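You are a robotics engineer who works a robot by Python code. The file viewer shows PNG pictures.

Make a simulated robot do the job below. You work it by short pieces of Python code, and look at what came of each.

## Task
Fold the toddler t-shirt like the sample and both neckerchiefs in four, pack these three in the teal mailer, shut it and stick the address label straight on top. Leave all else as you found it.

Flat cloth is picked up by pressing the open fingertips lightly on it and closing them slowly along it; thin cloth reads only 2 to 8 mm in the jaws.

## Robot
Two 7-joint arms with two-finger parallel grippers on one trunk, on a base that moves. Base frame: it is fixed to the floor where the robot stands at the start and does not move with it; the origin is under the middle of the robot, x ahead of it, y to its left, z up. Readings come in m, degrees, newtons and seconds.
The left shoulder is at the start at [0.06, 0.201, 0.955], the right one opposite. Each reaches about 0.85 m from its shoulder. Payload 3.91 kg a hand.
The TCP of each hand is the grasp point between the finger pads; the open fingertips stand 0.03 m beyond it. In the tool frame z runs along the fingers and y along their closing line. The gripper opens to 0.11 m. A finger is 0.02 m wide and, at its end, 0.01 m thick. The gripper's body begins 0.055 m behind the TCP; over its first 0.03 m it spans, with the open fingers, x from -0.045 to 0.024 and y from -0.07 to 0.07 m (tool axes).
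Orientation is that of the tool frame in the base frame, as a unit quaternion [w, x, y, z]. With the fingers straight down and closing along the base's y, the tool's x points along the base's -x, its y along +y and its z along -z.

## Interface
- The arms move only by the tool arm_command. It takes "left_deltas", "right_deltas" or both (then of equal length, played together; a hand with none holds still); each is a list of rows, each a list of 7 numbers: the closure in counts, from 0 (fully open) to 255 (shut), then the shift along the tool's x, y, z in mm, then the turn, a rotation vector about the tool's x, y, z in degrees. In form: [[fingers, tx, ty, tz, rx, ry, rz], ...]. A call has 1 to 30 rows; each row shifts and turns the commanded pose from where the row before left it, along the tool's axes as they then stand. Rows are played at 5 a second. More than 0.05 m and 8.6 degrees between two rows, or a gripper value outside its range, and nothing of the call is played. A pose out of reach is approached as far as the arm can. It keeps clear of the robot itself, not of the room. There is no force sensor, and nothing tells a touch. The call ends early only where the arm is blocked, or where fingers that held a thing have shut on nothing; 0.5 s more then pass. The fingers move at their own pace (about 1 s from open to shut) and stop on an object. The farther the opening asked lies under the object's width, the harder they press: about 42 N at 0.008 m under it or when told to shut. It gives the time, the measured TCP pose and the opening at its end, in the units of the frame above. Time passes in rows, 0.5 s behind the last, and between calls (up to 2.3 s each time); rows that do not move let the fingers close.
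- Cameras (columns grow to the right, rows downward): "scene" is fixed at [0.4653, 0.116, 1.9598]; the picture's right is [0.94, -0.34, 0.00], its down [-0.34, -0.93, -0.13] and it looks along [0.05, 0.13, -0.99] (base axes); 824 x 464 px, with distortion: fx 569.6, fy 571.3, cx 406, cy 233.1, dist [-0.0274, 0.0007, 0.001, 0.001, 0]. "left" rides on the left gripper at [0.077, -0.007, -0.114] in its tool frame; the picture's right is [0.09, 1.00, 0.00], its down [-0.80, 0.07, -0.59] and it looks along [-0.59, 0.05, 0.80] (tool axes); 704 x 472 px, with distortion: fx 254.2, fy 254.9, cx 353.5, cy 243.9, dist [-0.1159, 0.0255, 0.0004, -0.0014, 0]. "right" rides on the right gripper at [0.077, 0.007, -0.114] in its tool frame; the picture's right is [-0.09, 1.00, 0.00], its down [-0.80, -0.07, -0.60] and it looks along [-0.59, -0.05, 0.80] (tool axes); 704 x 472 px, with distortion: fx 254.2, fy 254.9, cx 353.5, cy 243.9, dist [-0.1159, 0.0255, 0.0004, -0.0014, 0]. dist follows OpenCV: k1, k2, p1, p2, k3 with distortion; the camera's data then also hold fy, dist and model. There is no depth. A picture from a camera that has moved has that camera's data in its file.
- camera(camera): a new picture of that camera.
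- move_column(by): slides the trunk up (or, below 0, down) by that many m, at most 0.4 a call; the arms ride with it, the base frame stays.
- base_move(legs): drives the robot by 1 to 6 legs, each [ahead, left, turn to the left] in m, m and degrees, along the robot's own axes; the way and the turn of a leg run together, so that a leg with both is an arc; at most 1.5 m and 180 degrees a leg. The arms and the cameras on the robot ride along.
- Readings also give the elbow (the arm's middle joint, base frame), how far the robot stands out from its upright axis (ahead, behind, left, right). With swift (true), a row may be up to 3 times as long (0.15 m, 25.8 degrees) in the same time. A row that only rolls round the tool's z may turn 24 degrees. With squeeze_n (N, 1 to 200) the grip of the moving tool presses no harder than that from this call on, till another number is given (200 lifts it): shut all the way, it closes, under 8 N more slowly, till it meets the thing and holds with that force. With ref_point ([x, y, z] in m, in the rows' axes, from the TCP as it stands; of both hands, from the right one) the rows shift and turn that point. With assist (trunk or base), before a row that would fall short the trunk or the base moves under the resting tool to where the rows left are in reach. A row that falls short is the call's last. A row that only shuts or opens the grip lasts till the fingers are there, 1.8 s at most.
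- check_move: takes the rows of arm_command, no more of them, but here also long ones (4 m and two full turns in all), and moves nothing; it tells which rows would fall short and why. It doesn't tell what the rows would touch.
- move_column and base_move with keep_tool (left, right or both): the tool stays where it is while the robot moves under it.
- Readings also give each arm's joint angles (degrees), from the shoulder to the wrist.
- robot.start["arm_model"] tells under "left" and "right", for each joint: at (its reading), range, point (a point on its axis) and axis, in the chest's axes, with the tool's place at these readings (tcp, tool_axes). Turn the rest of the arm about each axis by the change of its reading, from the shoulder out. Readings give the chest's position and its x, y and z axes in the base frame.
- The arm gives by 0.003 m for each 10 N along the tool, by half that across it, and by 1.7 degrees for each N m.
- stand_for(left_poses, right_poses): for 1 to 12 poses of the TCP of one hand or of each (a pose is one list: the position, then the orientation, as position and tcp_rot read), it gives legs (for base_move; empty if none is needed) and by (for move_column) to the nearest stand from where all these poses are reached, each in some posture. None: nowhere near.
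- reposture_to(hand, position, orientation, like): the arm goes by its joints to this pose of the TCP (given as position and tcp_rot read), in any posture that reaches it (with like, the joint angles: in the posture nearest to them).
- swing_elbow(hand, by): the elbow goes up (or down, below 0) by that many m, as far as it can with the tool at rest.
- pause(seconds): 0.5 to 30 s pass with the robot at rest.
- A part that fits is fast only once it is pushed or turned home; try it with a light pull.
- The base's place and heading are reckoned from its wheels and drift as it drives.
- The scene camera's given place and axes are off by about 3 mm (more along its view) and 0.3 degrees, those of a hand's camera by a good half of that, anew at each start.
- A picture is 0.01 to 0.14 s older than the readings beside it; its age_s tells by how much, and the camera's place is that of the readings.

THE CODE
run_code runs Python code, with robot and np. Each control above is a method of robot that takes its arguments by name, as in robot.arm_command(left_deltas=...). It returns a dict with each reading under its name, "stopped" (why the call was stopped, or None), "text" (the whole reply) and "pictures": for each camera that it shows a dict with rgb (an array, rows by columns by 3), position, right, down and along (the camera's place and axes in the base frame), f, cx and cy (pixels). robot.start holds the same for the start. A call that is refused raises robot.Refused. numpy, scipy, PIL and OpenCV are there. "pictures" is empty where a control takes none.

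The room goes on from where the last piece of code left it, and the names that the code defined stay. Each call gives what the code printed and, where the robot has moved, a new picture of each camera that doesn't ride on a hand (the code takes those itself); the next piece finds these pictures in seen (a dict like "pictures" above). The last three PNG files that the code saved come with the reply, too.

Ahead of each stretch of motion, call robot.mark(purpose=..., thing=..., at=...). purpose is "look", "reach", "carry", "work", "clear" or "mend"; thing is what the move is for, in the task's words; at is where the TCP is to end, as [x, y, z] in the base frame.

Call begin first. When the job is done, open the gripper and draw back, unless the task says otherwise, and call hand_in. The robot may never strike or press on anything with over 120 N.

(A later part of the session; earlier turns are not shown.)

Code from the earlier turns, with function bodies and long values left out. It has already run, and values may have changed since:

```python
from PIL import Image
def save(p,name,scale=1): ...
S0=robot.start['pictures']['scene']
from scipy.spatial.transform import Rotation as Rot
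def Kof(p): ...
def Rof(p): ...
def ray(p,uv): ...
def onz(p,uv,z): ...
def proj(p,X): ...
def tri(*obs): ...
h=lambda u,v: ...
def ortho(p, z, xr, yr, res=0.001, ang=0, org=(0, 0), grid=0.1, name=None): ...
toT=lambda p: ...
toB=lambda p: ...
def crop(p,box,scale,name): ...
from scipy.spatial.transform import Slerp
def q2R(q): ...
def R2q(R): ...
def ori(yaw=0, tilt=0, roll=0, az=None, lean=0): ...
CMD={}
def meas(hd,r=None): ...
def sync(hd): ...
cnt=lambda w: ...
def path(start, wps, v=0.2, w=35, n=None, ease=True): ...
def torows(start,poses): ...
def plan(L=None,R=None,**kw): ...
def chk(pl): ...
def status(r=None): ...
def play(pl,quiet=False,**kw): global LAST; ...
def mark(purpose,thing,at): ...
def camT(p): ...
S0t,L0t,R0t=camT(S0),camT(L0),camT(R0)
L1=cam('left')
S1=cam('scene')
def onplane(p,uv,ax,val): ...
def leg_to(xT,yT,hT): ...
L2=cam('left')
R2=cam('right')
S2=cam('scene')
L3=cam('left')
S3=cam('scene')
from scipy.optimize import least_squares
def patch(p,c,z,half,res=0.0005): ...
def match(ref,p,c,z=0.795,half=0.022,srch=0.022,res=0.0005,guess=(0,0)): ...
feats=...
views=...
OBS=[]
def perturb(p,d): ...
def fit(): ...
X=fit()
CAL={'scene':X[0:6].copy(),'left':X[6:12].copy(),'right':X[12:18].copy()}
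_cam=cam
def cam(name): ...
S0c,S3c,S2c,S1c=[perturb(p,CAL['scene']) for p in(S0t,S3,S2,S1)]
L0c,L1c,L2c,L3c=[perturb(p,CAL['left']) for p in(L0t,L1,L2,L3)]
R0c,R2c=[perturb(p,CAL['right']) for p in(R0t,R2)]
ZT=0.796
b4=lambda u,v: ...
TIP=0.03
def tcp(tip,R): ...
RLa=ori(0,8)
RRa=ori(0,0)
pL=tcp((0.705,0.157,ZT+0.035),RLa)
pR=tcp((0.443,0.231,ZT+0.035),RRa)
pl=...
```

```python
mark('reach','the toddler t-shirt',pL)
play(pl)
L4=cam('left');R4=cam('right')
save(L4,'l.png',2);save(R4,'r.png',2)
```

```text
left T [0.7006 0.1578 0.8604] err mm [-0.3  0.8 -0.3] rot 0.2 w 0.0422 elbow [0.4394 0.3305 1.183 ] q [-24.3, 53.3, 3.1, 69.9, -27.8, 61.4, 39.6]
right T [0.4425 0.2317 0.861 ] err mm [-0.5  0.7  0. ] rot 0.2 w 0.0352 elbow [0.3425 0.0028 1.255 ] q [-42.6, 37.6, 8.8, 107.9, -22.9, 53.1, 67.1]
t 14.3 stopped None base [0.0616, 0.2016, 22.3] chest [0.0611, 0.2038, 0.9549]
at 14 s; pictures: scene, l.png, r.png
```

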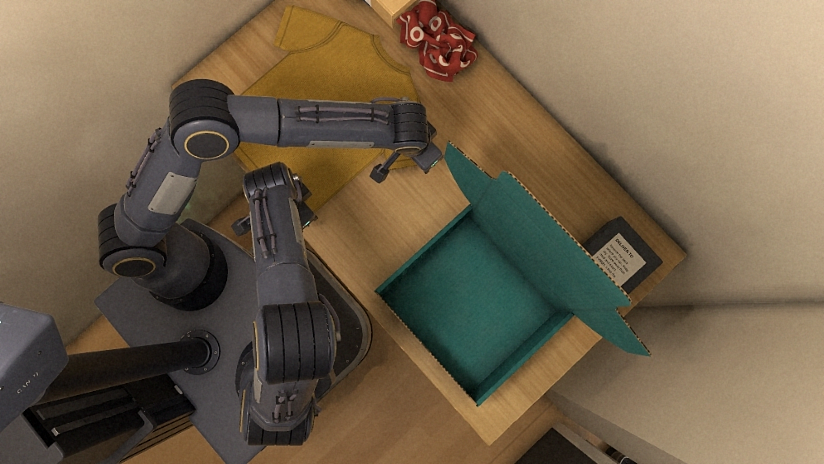

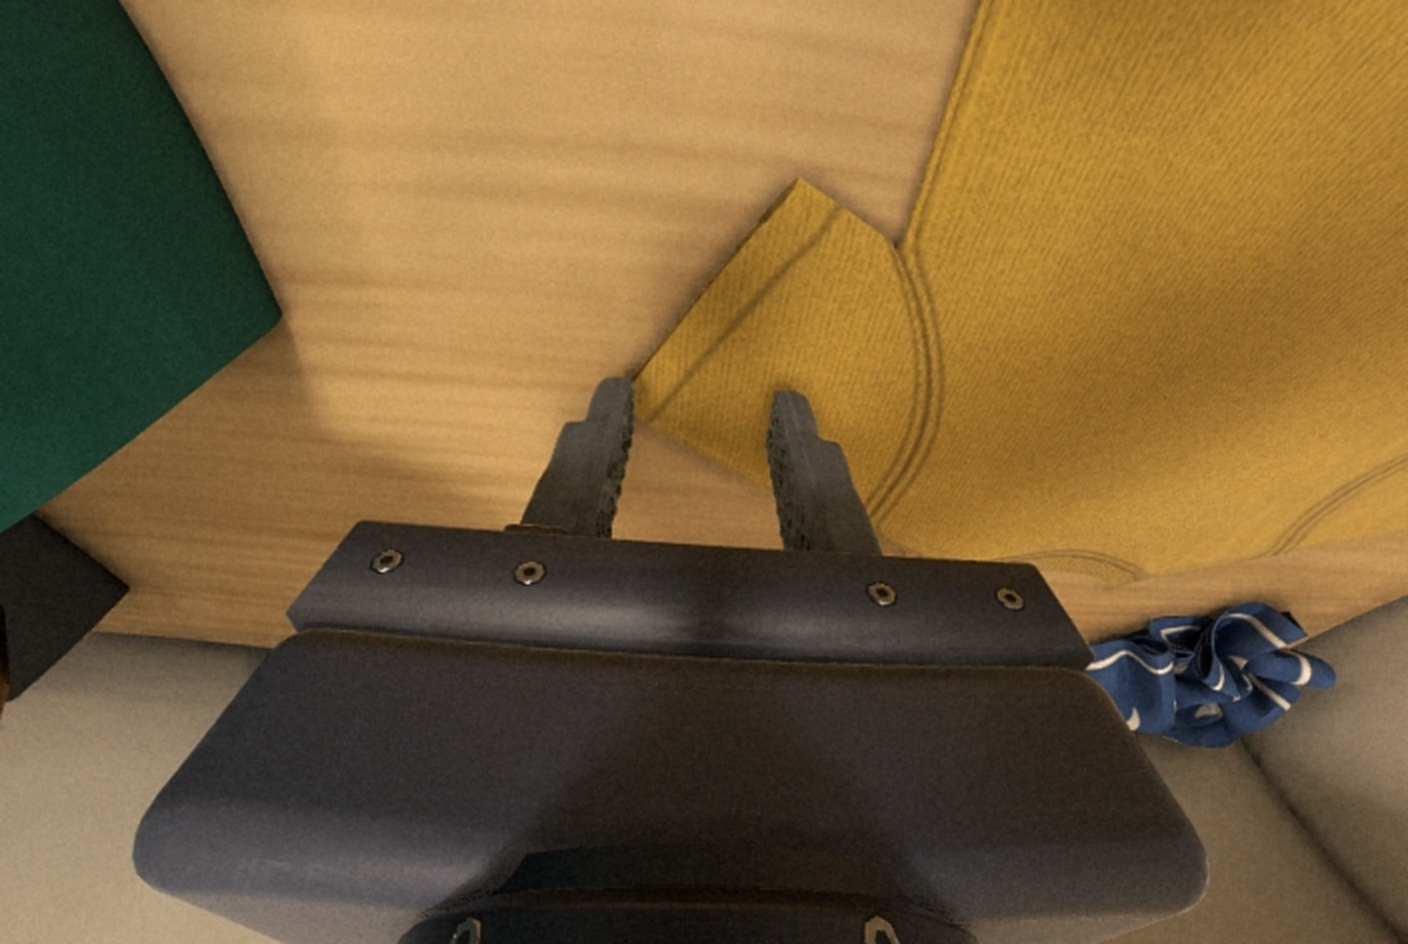

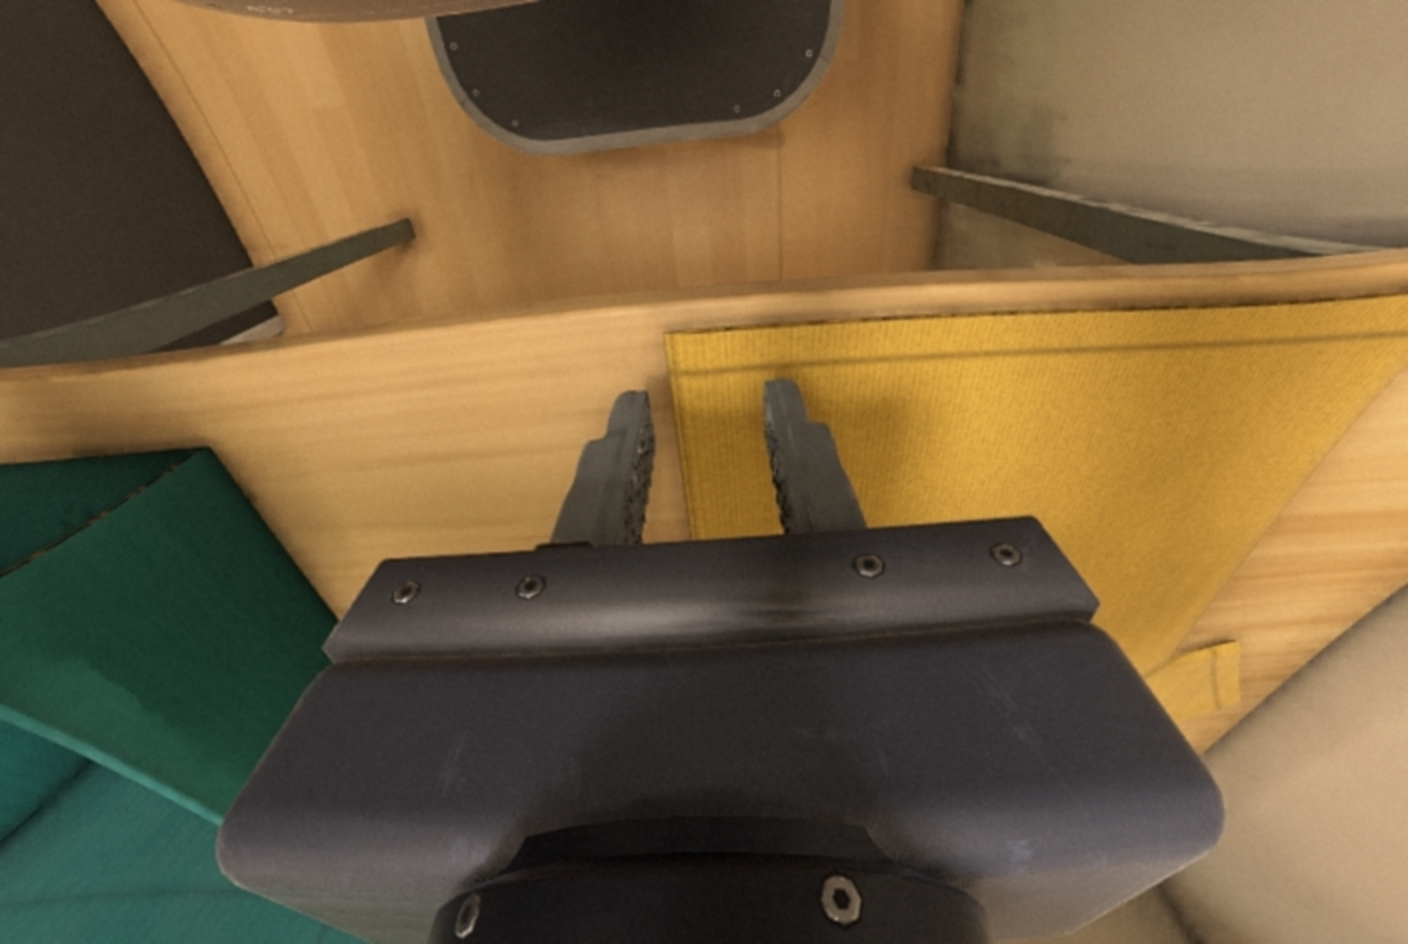

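```python
L4r=_cam('left');R4r=_cam('right')
views['L4']=(L4r,['pitR','cuffRlo','shR']);views['R4']=(R4r,['hemR','hemL'])
views['L0']=(L0t,views['L0'][1])
for vn in('L4','R4'):
    p,fs=views[vn]
    for f in fs:
        d,mx=match(S3,p,feats[f],half=0.016,srch=0.015,guess=(0,0.008));print(vn,f,np.round(d*1000,1),round(mx,2))
        OBS.append((vn,f,proj(p,[feats[f][0]+d[0],feats[f][1]+d[1],0.795])[0],mx))
X=fit()
CAL={'scene':X[0:6].copy(),'left':X[6:12].copy(),'right':X[12:18].copy()}
L4=cam('left');R4=cam('right');S3c=perturb(S3,CAL['scene'])
z=X[18]+0.003
a=[ortho(p,z,(0.62,0.80),(0.10,0.28),res=0.0003,grid=0.02) for p in(S3c,L4)]
b=[ortho(p,z,(0.39,0.53),(0.16,0.34),res=0.0003,grid=0.02) for p in(S3c,R4)]
w=min(x.shape[1] for x in a+b)
Image.fromarray(np.vstack([np.hstack([x[:,:w] for x in a]),np.hstack([x[:,:w] for x in b])])).save('a.png')
# fingertip check
for p,hd,uv in((L4,'left',[(633,380),(775,392)]),(R4,'right',[(647,392),(765,382)])):
    P,R=meas(hd);o=R.T@(p['position']-P)
    for u in uv:
        d=R.T@ray(p,h(*u))[0];print(hd,o+d*(0.03-o[2])/d[2])
```

```text
L4 pitR [-3.5  8.5] 0.81
L4 cuffRlo [-2.5  7.5] 0.84
L4 shR [-10.   13.5] 0.49
R4 hemR [2.  7.5] 0.55
R4 hemL [15. -7.] 0.12
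z 0.7974625392846112 0.0022535652520477914 cost 13.88886715491479
[-1.2281 -0.6862 -2.1563] [ 0.1505 -0.3681  0.4826]
[0.7547 0.1046 1.7025] [0.083  0.0521 0.2291]
[-0.2541 -0.7013 -3.1376] [ 0.0738 -0.1036  0.0758]
{'hemL': array([-0.8, 10. ]), 'hemR': array([-2.4,  9.4]), 'pitL': array([-0.6,  8.1]), 'pitR': array([-3.9,  7.4]), 'cuffLlo': array([-0.6,  8.1]), 'cuffRlo': array([-3.3,  7.5]), 'cuffLhi': array([-0. ,  7.6]), 'cuffRhi': array([-4.1,  7. ]), 'shL': array([-0.8,  6.6]), 'shR': array([-3.6,  5.9]), 'nkL': array([-1.6,  6. ]), 'nkR': array([-2.7,  6.5]), 'tabFR': array([-7.3, 10.1])}
left [ 0.0099 -0.0214  0.03  ]
left [0.0096 0.0222 0.03  ]
right [ 0.0102 -0.0181  0.03  ]
right [0.0103 0.0191 0.03  ]
at 14 s; pictures: a.png
```

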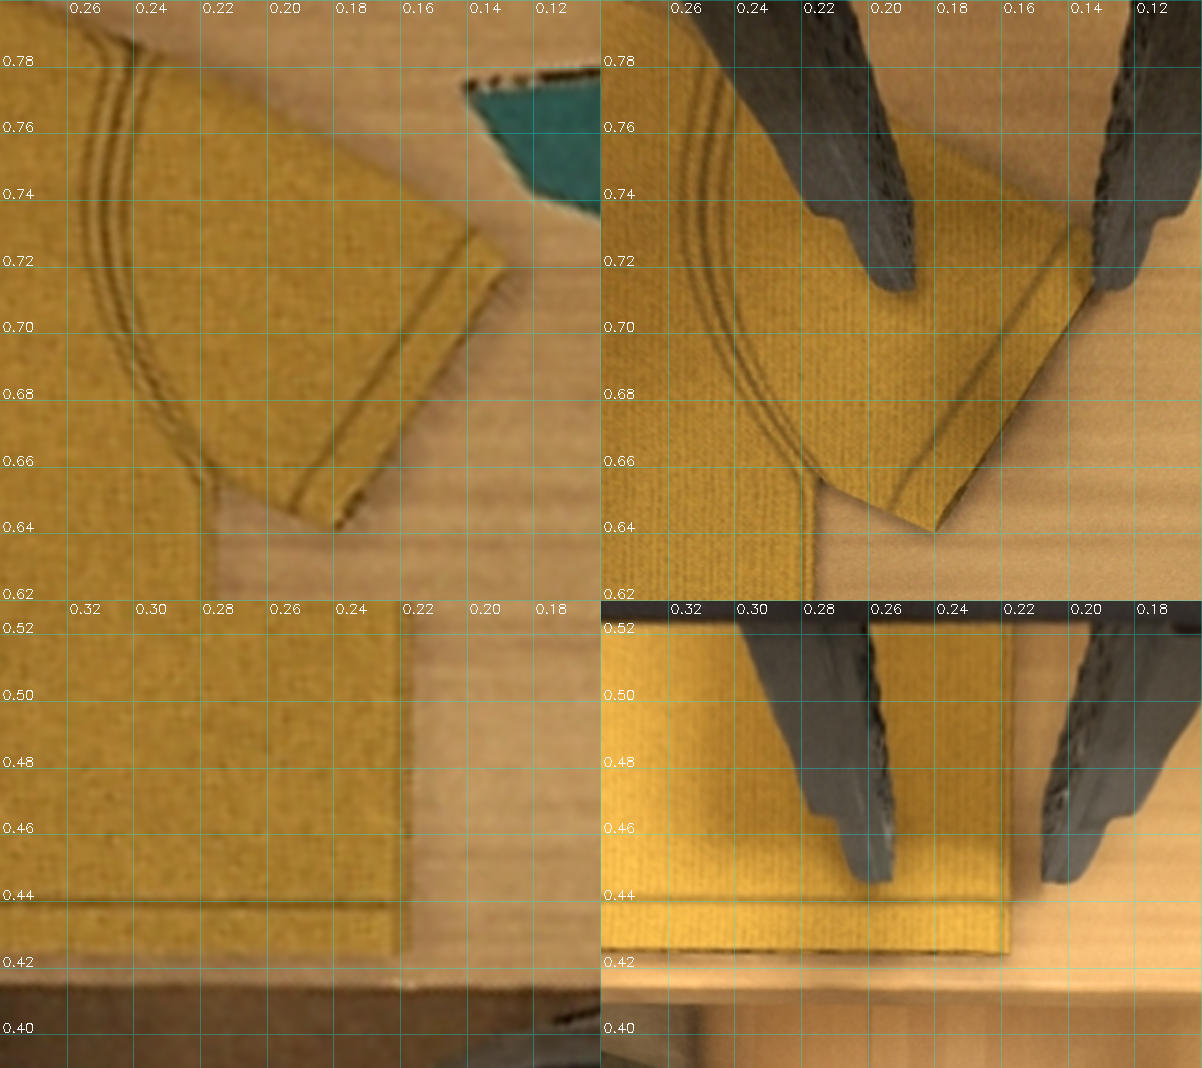

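```python
ZT=0.7975
RLa=ori(0,3)
pL=tcp((0.703,0.156,ZT+0.0005),RLa);pR=tcp((0.441,0.232,ZT),RRa)
mark('reach','the toddler t-shirt',pL)
play(plan(L=[(pL,RLa)],R=[(pR,RRa)],v=0.05))
L5=cam('left');R5=cam('right')
crop(L5,(250,120,460,290),5,'l.png');crop(R5,(250,120,460,290),5,'r.png')
```

```text
left T [0.7019 0.1568 0.8321] err mm [0.5 0.8 4.1] rot 0.3 w 0.0422 elbow [0.4578 0.3251 1.16  ] q [-22.3, 58.2, 3.9, 65.6, -25.7, 64.5, 37.2]
right T [0.441  0.2326 0.832 ] err mm [-0.   0.6  4.5] rot 0.3 w 0.0349 elbow [0.3539 0.0176 1.247 ] q [-42.7, 40.9, 7.4, 109.7, -24.5, 47.7, 68.5]
t 15.8 stopped None base [0.0616, 0.2015, 22.3] chest [0.0604, 0.2033, 0.9552]
at 16 s; pictures: scene, l.png, r.png
```

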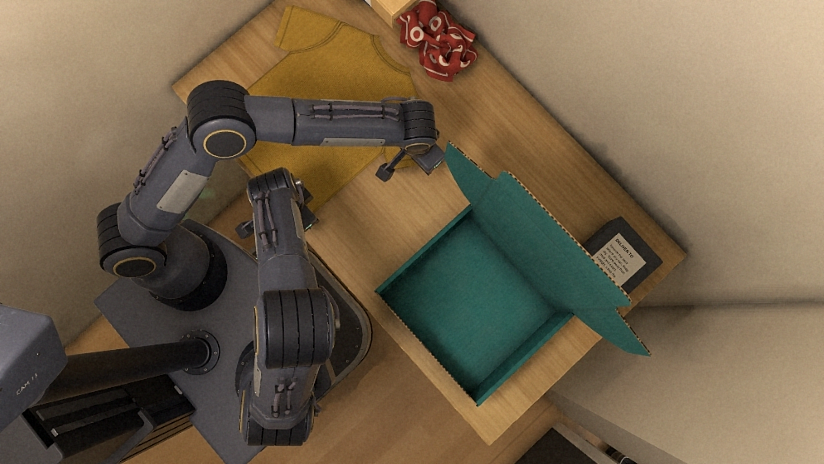

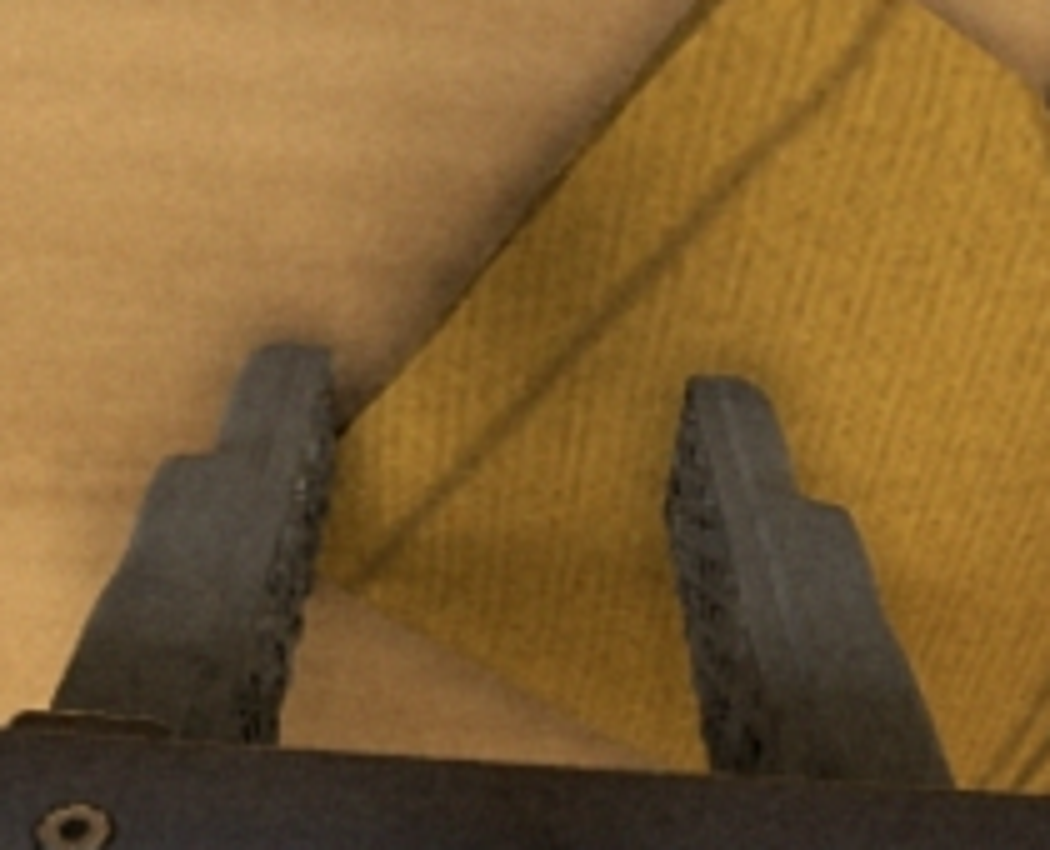

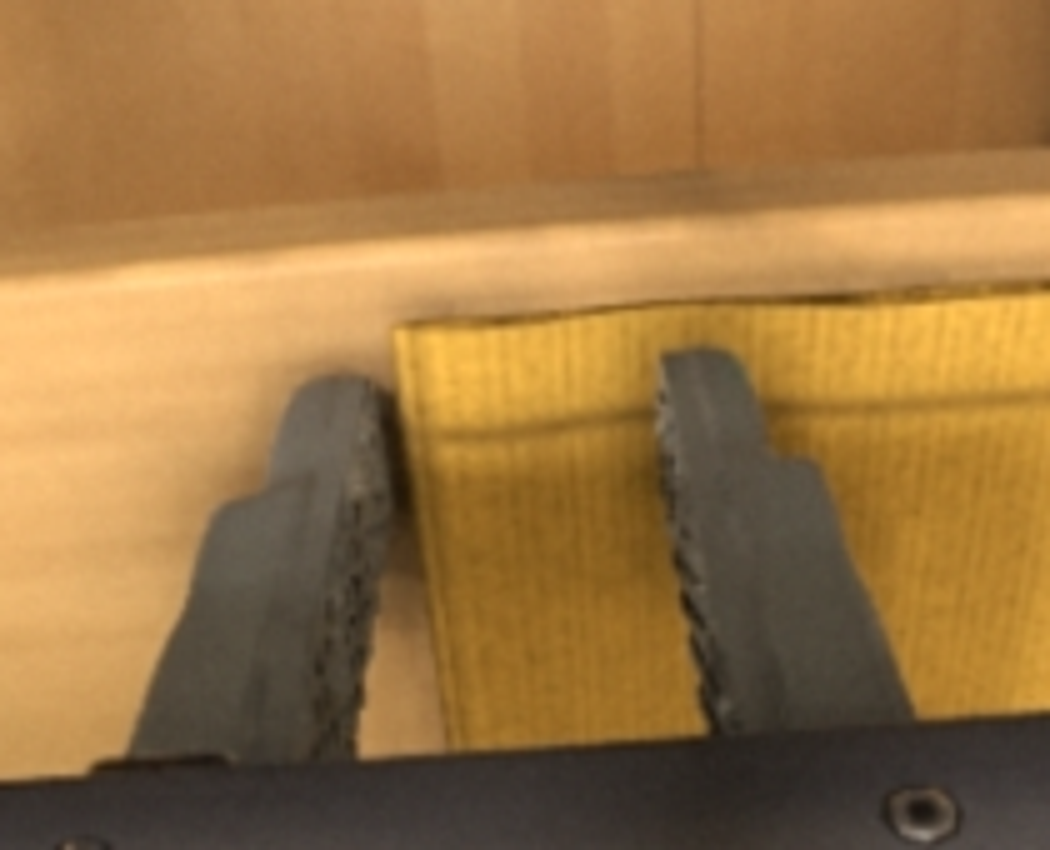

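```python
ZT=0.8005
def closing(hands,n=8,dz=0.0,shift=None,extra=3,w1=0.0):
    pl={}
    for hd in hands:
        p,R,g=CMD[hd];s=np.zeros(3) if not shift or hd not in shift else np.array(shift[hd],float)
        ps=[]
        for i in range(1,n+extra+1):
            u=min(1,i/n);us=np.clip((i-1)/n,0,1)
            ps.append((p+s*us+np.array([0,0,dz])*min(1,i/2),R,g+(w1-g)*u))
        pl[hd]=ps
    return pl
mark('work','the toddler t-shirt',CMD['left'][0])
play(closing(['left','right'],dz=0.0015))
L5=cam('left');R5=cam('right')
crop(L5,(250,120,460,290),5,'l.png');crop(R5,(250,120,460,290),5,'r.png')
```

```text
left T [0.7015 0.1567 0.8324] err mm [0.1 0.7 2.9] rot 0.3 w 0.0032 elbow [0.4572 0.3264 1.161 ] q [-22.2, 57.8, 4.0, 66.1, -25.6, 64.0, 37.1]
right T [0.441  0.2333 0.8322] err mm [0.  1.3 3.2] rot 0.4 w 0.0045 elbow [0.3535 0.0167 1.2469] q [-42.7, 40.8, 7.5, 109.7, -24.4, 47.7, 68.1]
t 25.6 stopped None base [0.0616, 0.2016, 22.3] chest [0.0606, 0.2037, 0.9549]
at 26 s; pictures: scene, l.png, r.png
```

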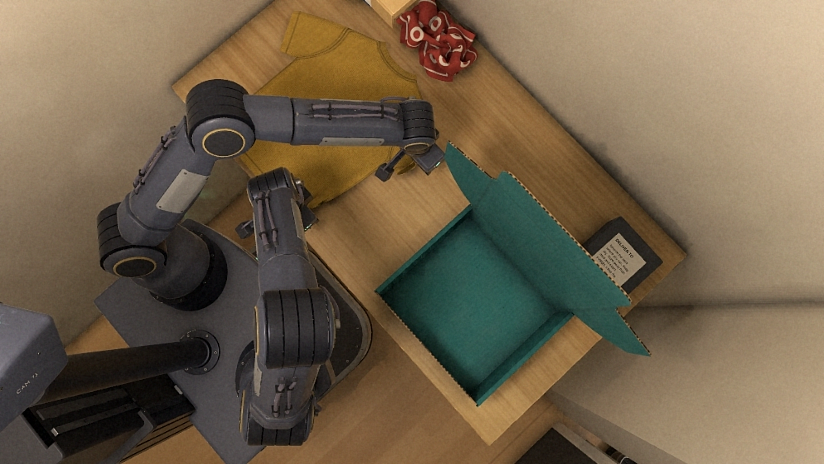

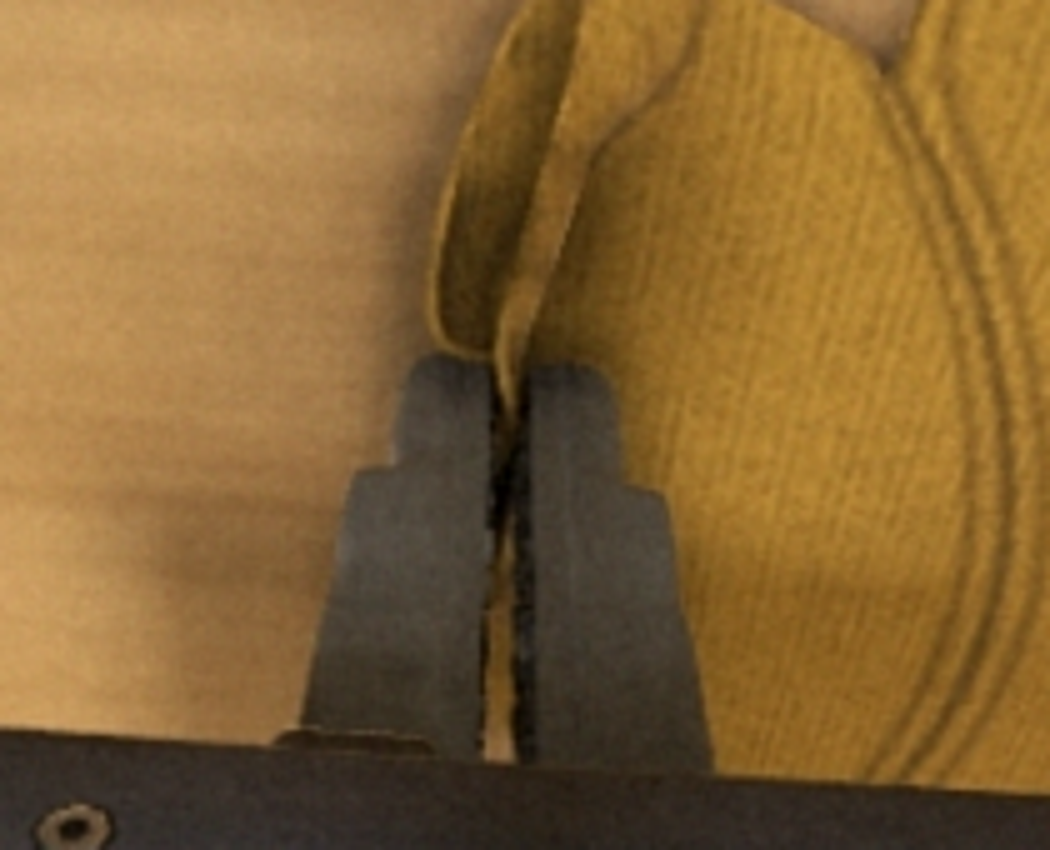

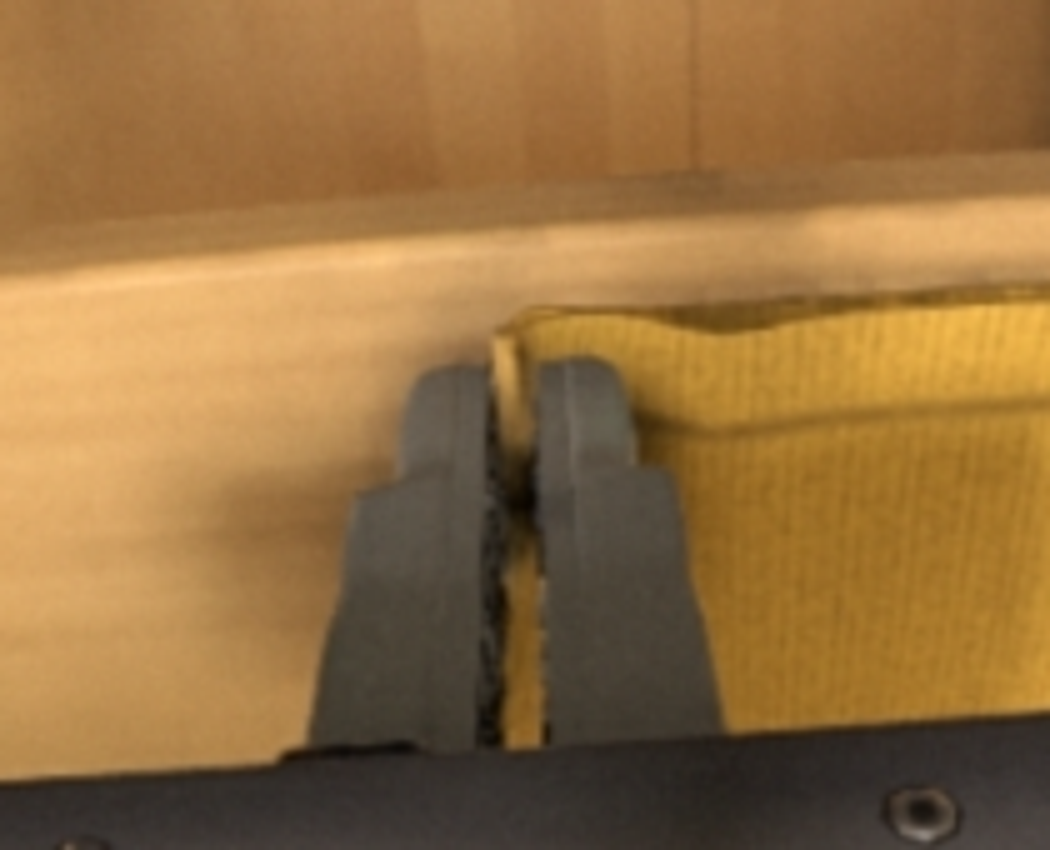

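```python
def refit(zfix):
    global X,CAL
    fn=list(feats)
    def res(x):
        ds,dl,dr=x[0:6],x[6:12],x[12:18];z=x[18];P=x[19:].reshape(-1,2);r=[(z-zfix)/0.0005]
        Xp={f:np.r_[P[i],z+(0 if f.startswith('tab') else 0.004)] for i,f in enumerate(fn)}
        Sp=perturb(S3,ds)
        for f in fn: r+=list((proj(Sp,Xp[f])[0]-proj(S3,[*feats[f],0.795])[0])/0.3)
        for vn,f,uv,mx in OBS:
            if mx<0.54: continue
            p=perturb(views[vn][0],dl if vn[0]=='L' else dr);r+=list((proj(p,Xp[f])[0]-uv)/0.6)
        r+=list(ds[:3]/[.003,.003,.005])+list(ds[3:]/np.radians(.3))
        for d in(dl,dr): r+=list(d[:3]/[.002,.002,.003])+list(d[3:]/np.radians(.2))
        return np.array(r)
    s=least_squares(res,X,loss='soft_l1',x_scale=0.001);X=s.x;print(s.cost)
    for i in range(3): print(s.x[6*i:6*i+3]*1000,np.degrees(s.x[6*i+3:6*i+6]))
    CAL={'scene':X[0:6].copy(),'left':X[6:12].copy(),'right':X[12:18].copy()}
refit(0.800)
S5=cam('scene');L5=cam('left');R5=cam('right')
def tview(ps,name='a.png',xr=(0.39,0.87),yr=(0.08,0.64),z=None,res=0.0008,grid=0.05):
    ims=[ortho(p,z or ZT+0.004,xr,yr,res=res,grid=grid) for p in ps]
    if len(ims)==3: ims.append(np.zeros_like(ims[0]))
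    im=np.hstack(ims) if len(ims)<=2 else np.vstack([np.hstack(ims[:2]),np.hstack(ims[2:4])])
    Image.fromarray(im).save(name)
tview([perturb(S3,CAL['scene']),S5,L5,R5])
save(L5,'l.png',2);save(R5,'r.png',2)
```

```text
14.27561244307364
[-1.131  -0.7311 -1.5542] [ 0.1357 -0.3646  0.4232]
[ 0.3395  1.1794 -0.214 ] [-0.0058 -0.0527  0.1219]
[ 0.0313  0.3524 -4.5048] [ 0.0441 -0.0893  0.03  ]
at 26 s; pictures: a.png, l.png, r.png
```

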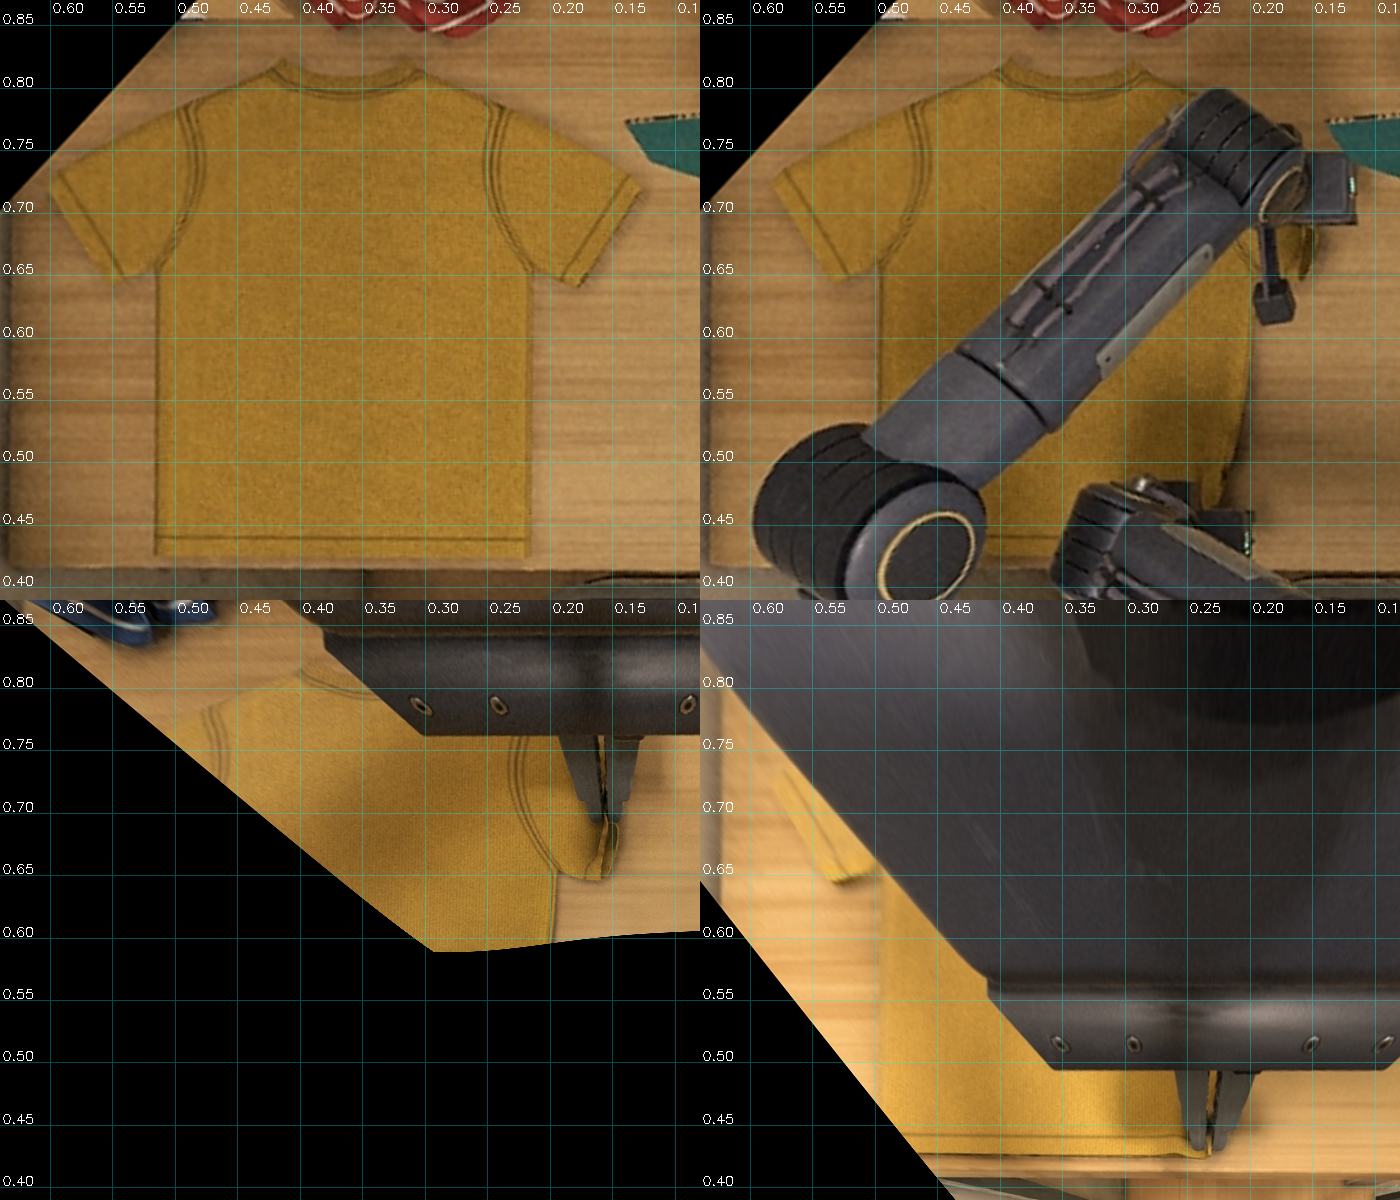

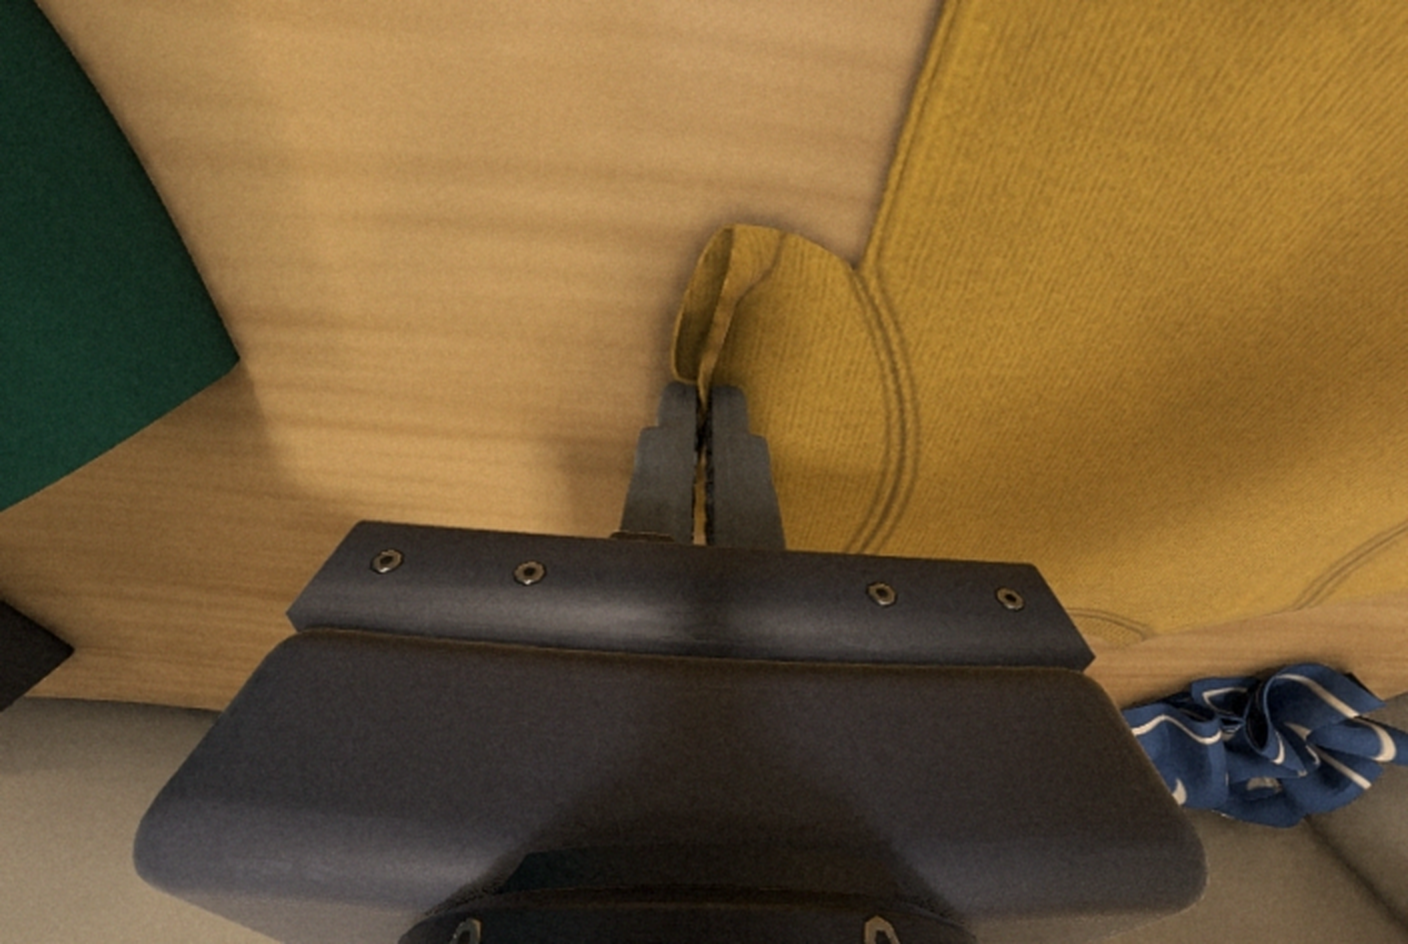

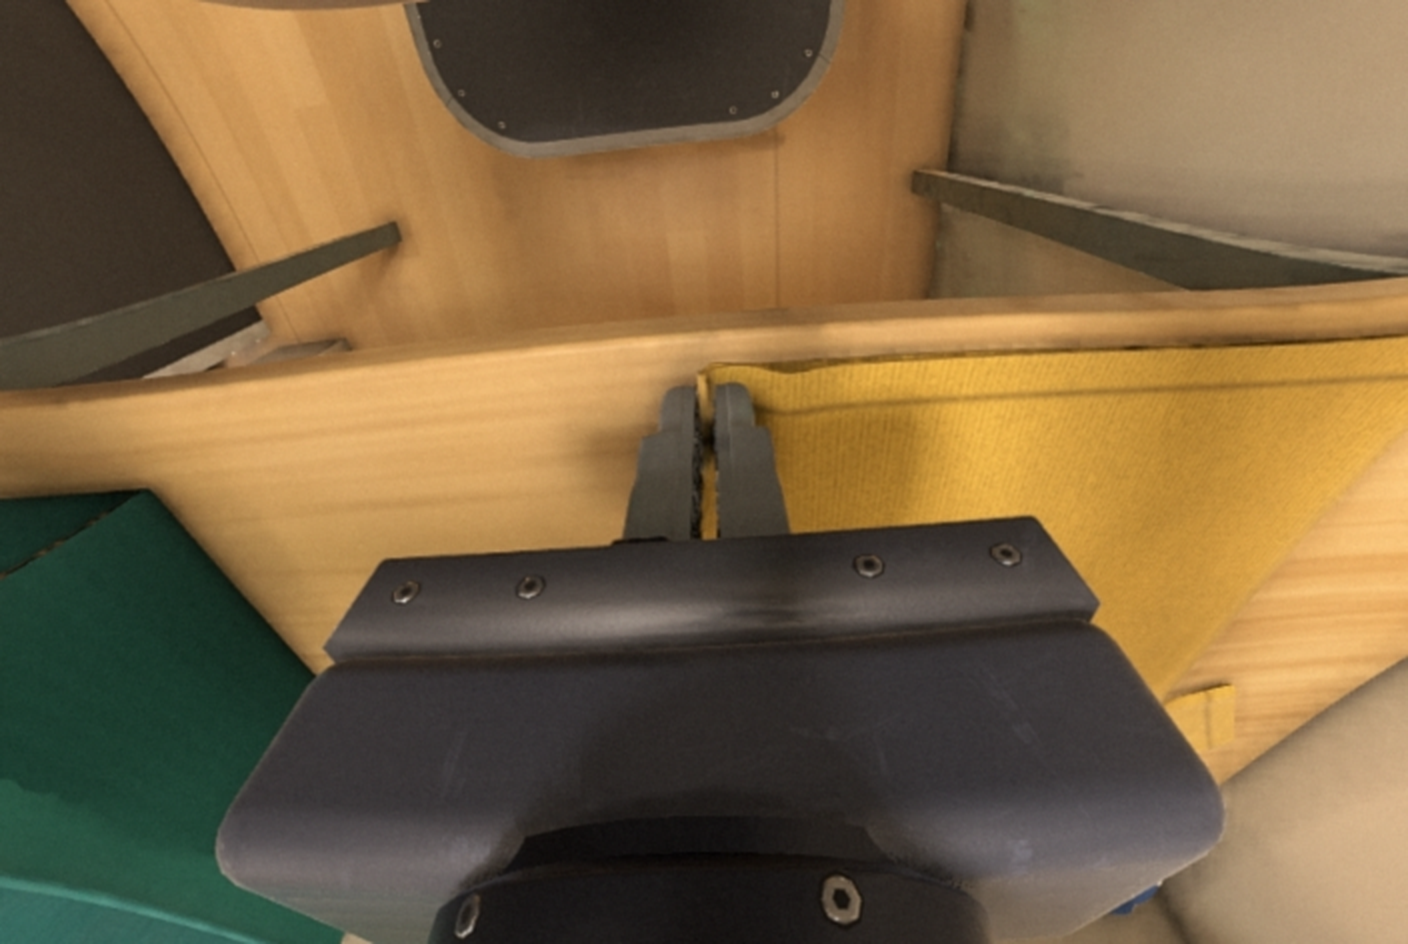

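```python
def tipof(hd): return CMD[hd][0]+CMD[hd][1][:,2]*TIP
def arc(hd,end,hgt,Rend,n,Rmid=None,g=None,power=1.0):
    t0=tipof(hd);R0=CMD[hd][1];end=np.array(end,float);ps=[]
    sl=Slerp([0,1],Rot.from_matrix([R0,Rend])) if Rmid is None else Slerp([0,.5,1],Rot.from_matrix([R0,Rmid,Rend]))
    vel=np.ones(n);vel[0]=.6;vel[-1]=.5;vel[-2]=.85;us=np.cumsum(vel)/vel.sum()
    for u in us:
        u=min(u,1);th=np.pi*u;s=(1-np.cos(th))/2;s=0.8*s+0.2*u
        t=t0+(end-t0)*s+np.array([0,0,hgt*max(np.sin(th),0)**power]);R=sl(u).as_matrix()
        ps.append((tcp(t,R),R,CMD[hd][2] if g is None else g))
    return ps
pl={'left':arc('left',(0.703,0.366,ZT+0.018),0.085,ori(0,8,-42),14,Rmid=ori(0,13,-15)),
    'right':arc('right',(0.441,0.292,ZT+0.016),0.028,ori(0,0,-45),14,Rmid=ori(0,0,-20))}
chk(pl)
mark('work','the toddler t-shirt',pl['left'][-1][0])
play(pl)
S6=cam('scene');L6=cam('left');R6=cam('right')
tview([S6,L6,R6]);save(L6,'l.png',2);save(R6,'r.png',2)
```

```text
rows [14, 14] every row is in reach
left T [0.7    0.3865 0.8405] err mm [ 0.1  0.4 -0.1] rot 0.3 w 0.0029 elbow [0.401  0.5643 1.133 ] q [31.0, 46.0, 26.3, 76.7, 5.2, 58.9, -19.4]
right T [0.4408 0.3142 0.8382] err mm [-0.2  1.   0.5] rot 0.1 w 0.0042 elbow [0.3451 0.2026 1.138 ] q [-61.9, 74.6, 1.1, 63.4, -26.3, 103.2, 72.0]
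t 29.5 stopped None base [0.0616, 0.2016, 22.3] chest [0.0604, 0.2052, 0.9551]
at 30 s; pictures: scene, a.png, l.png, r.png
```

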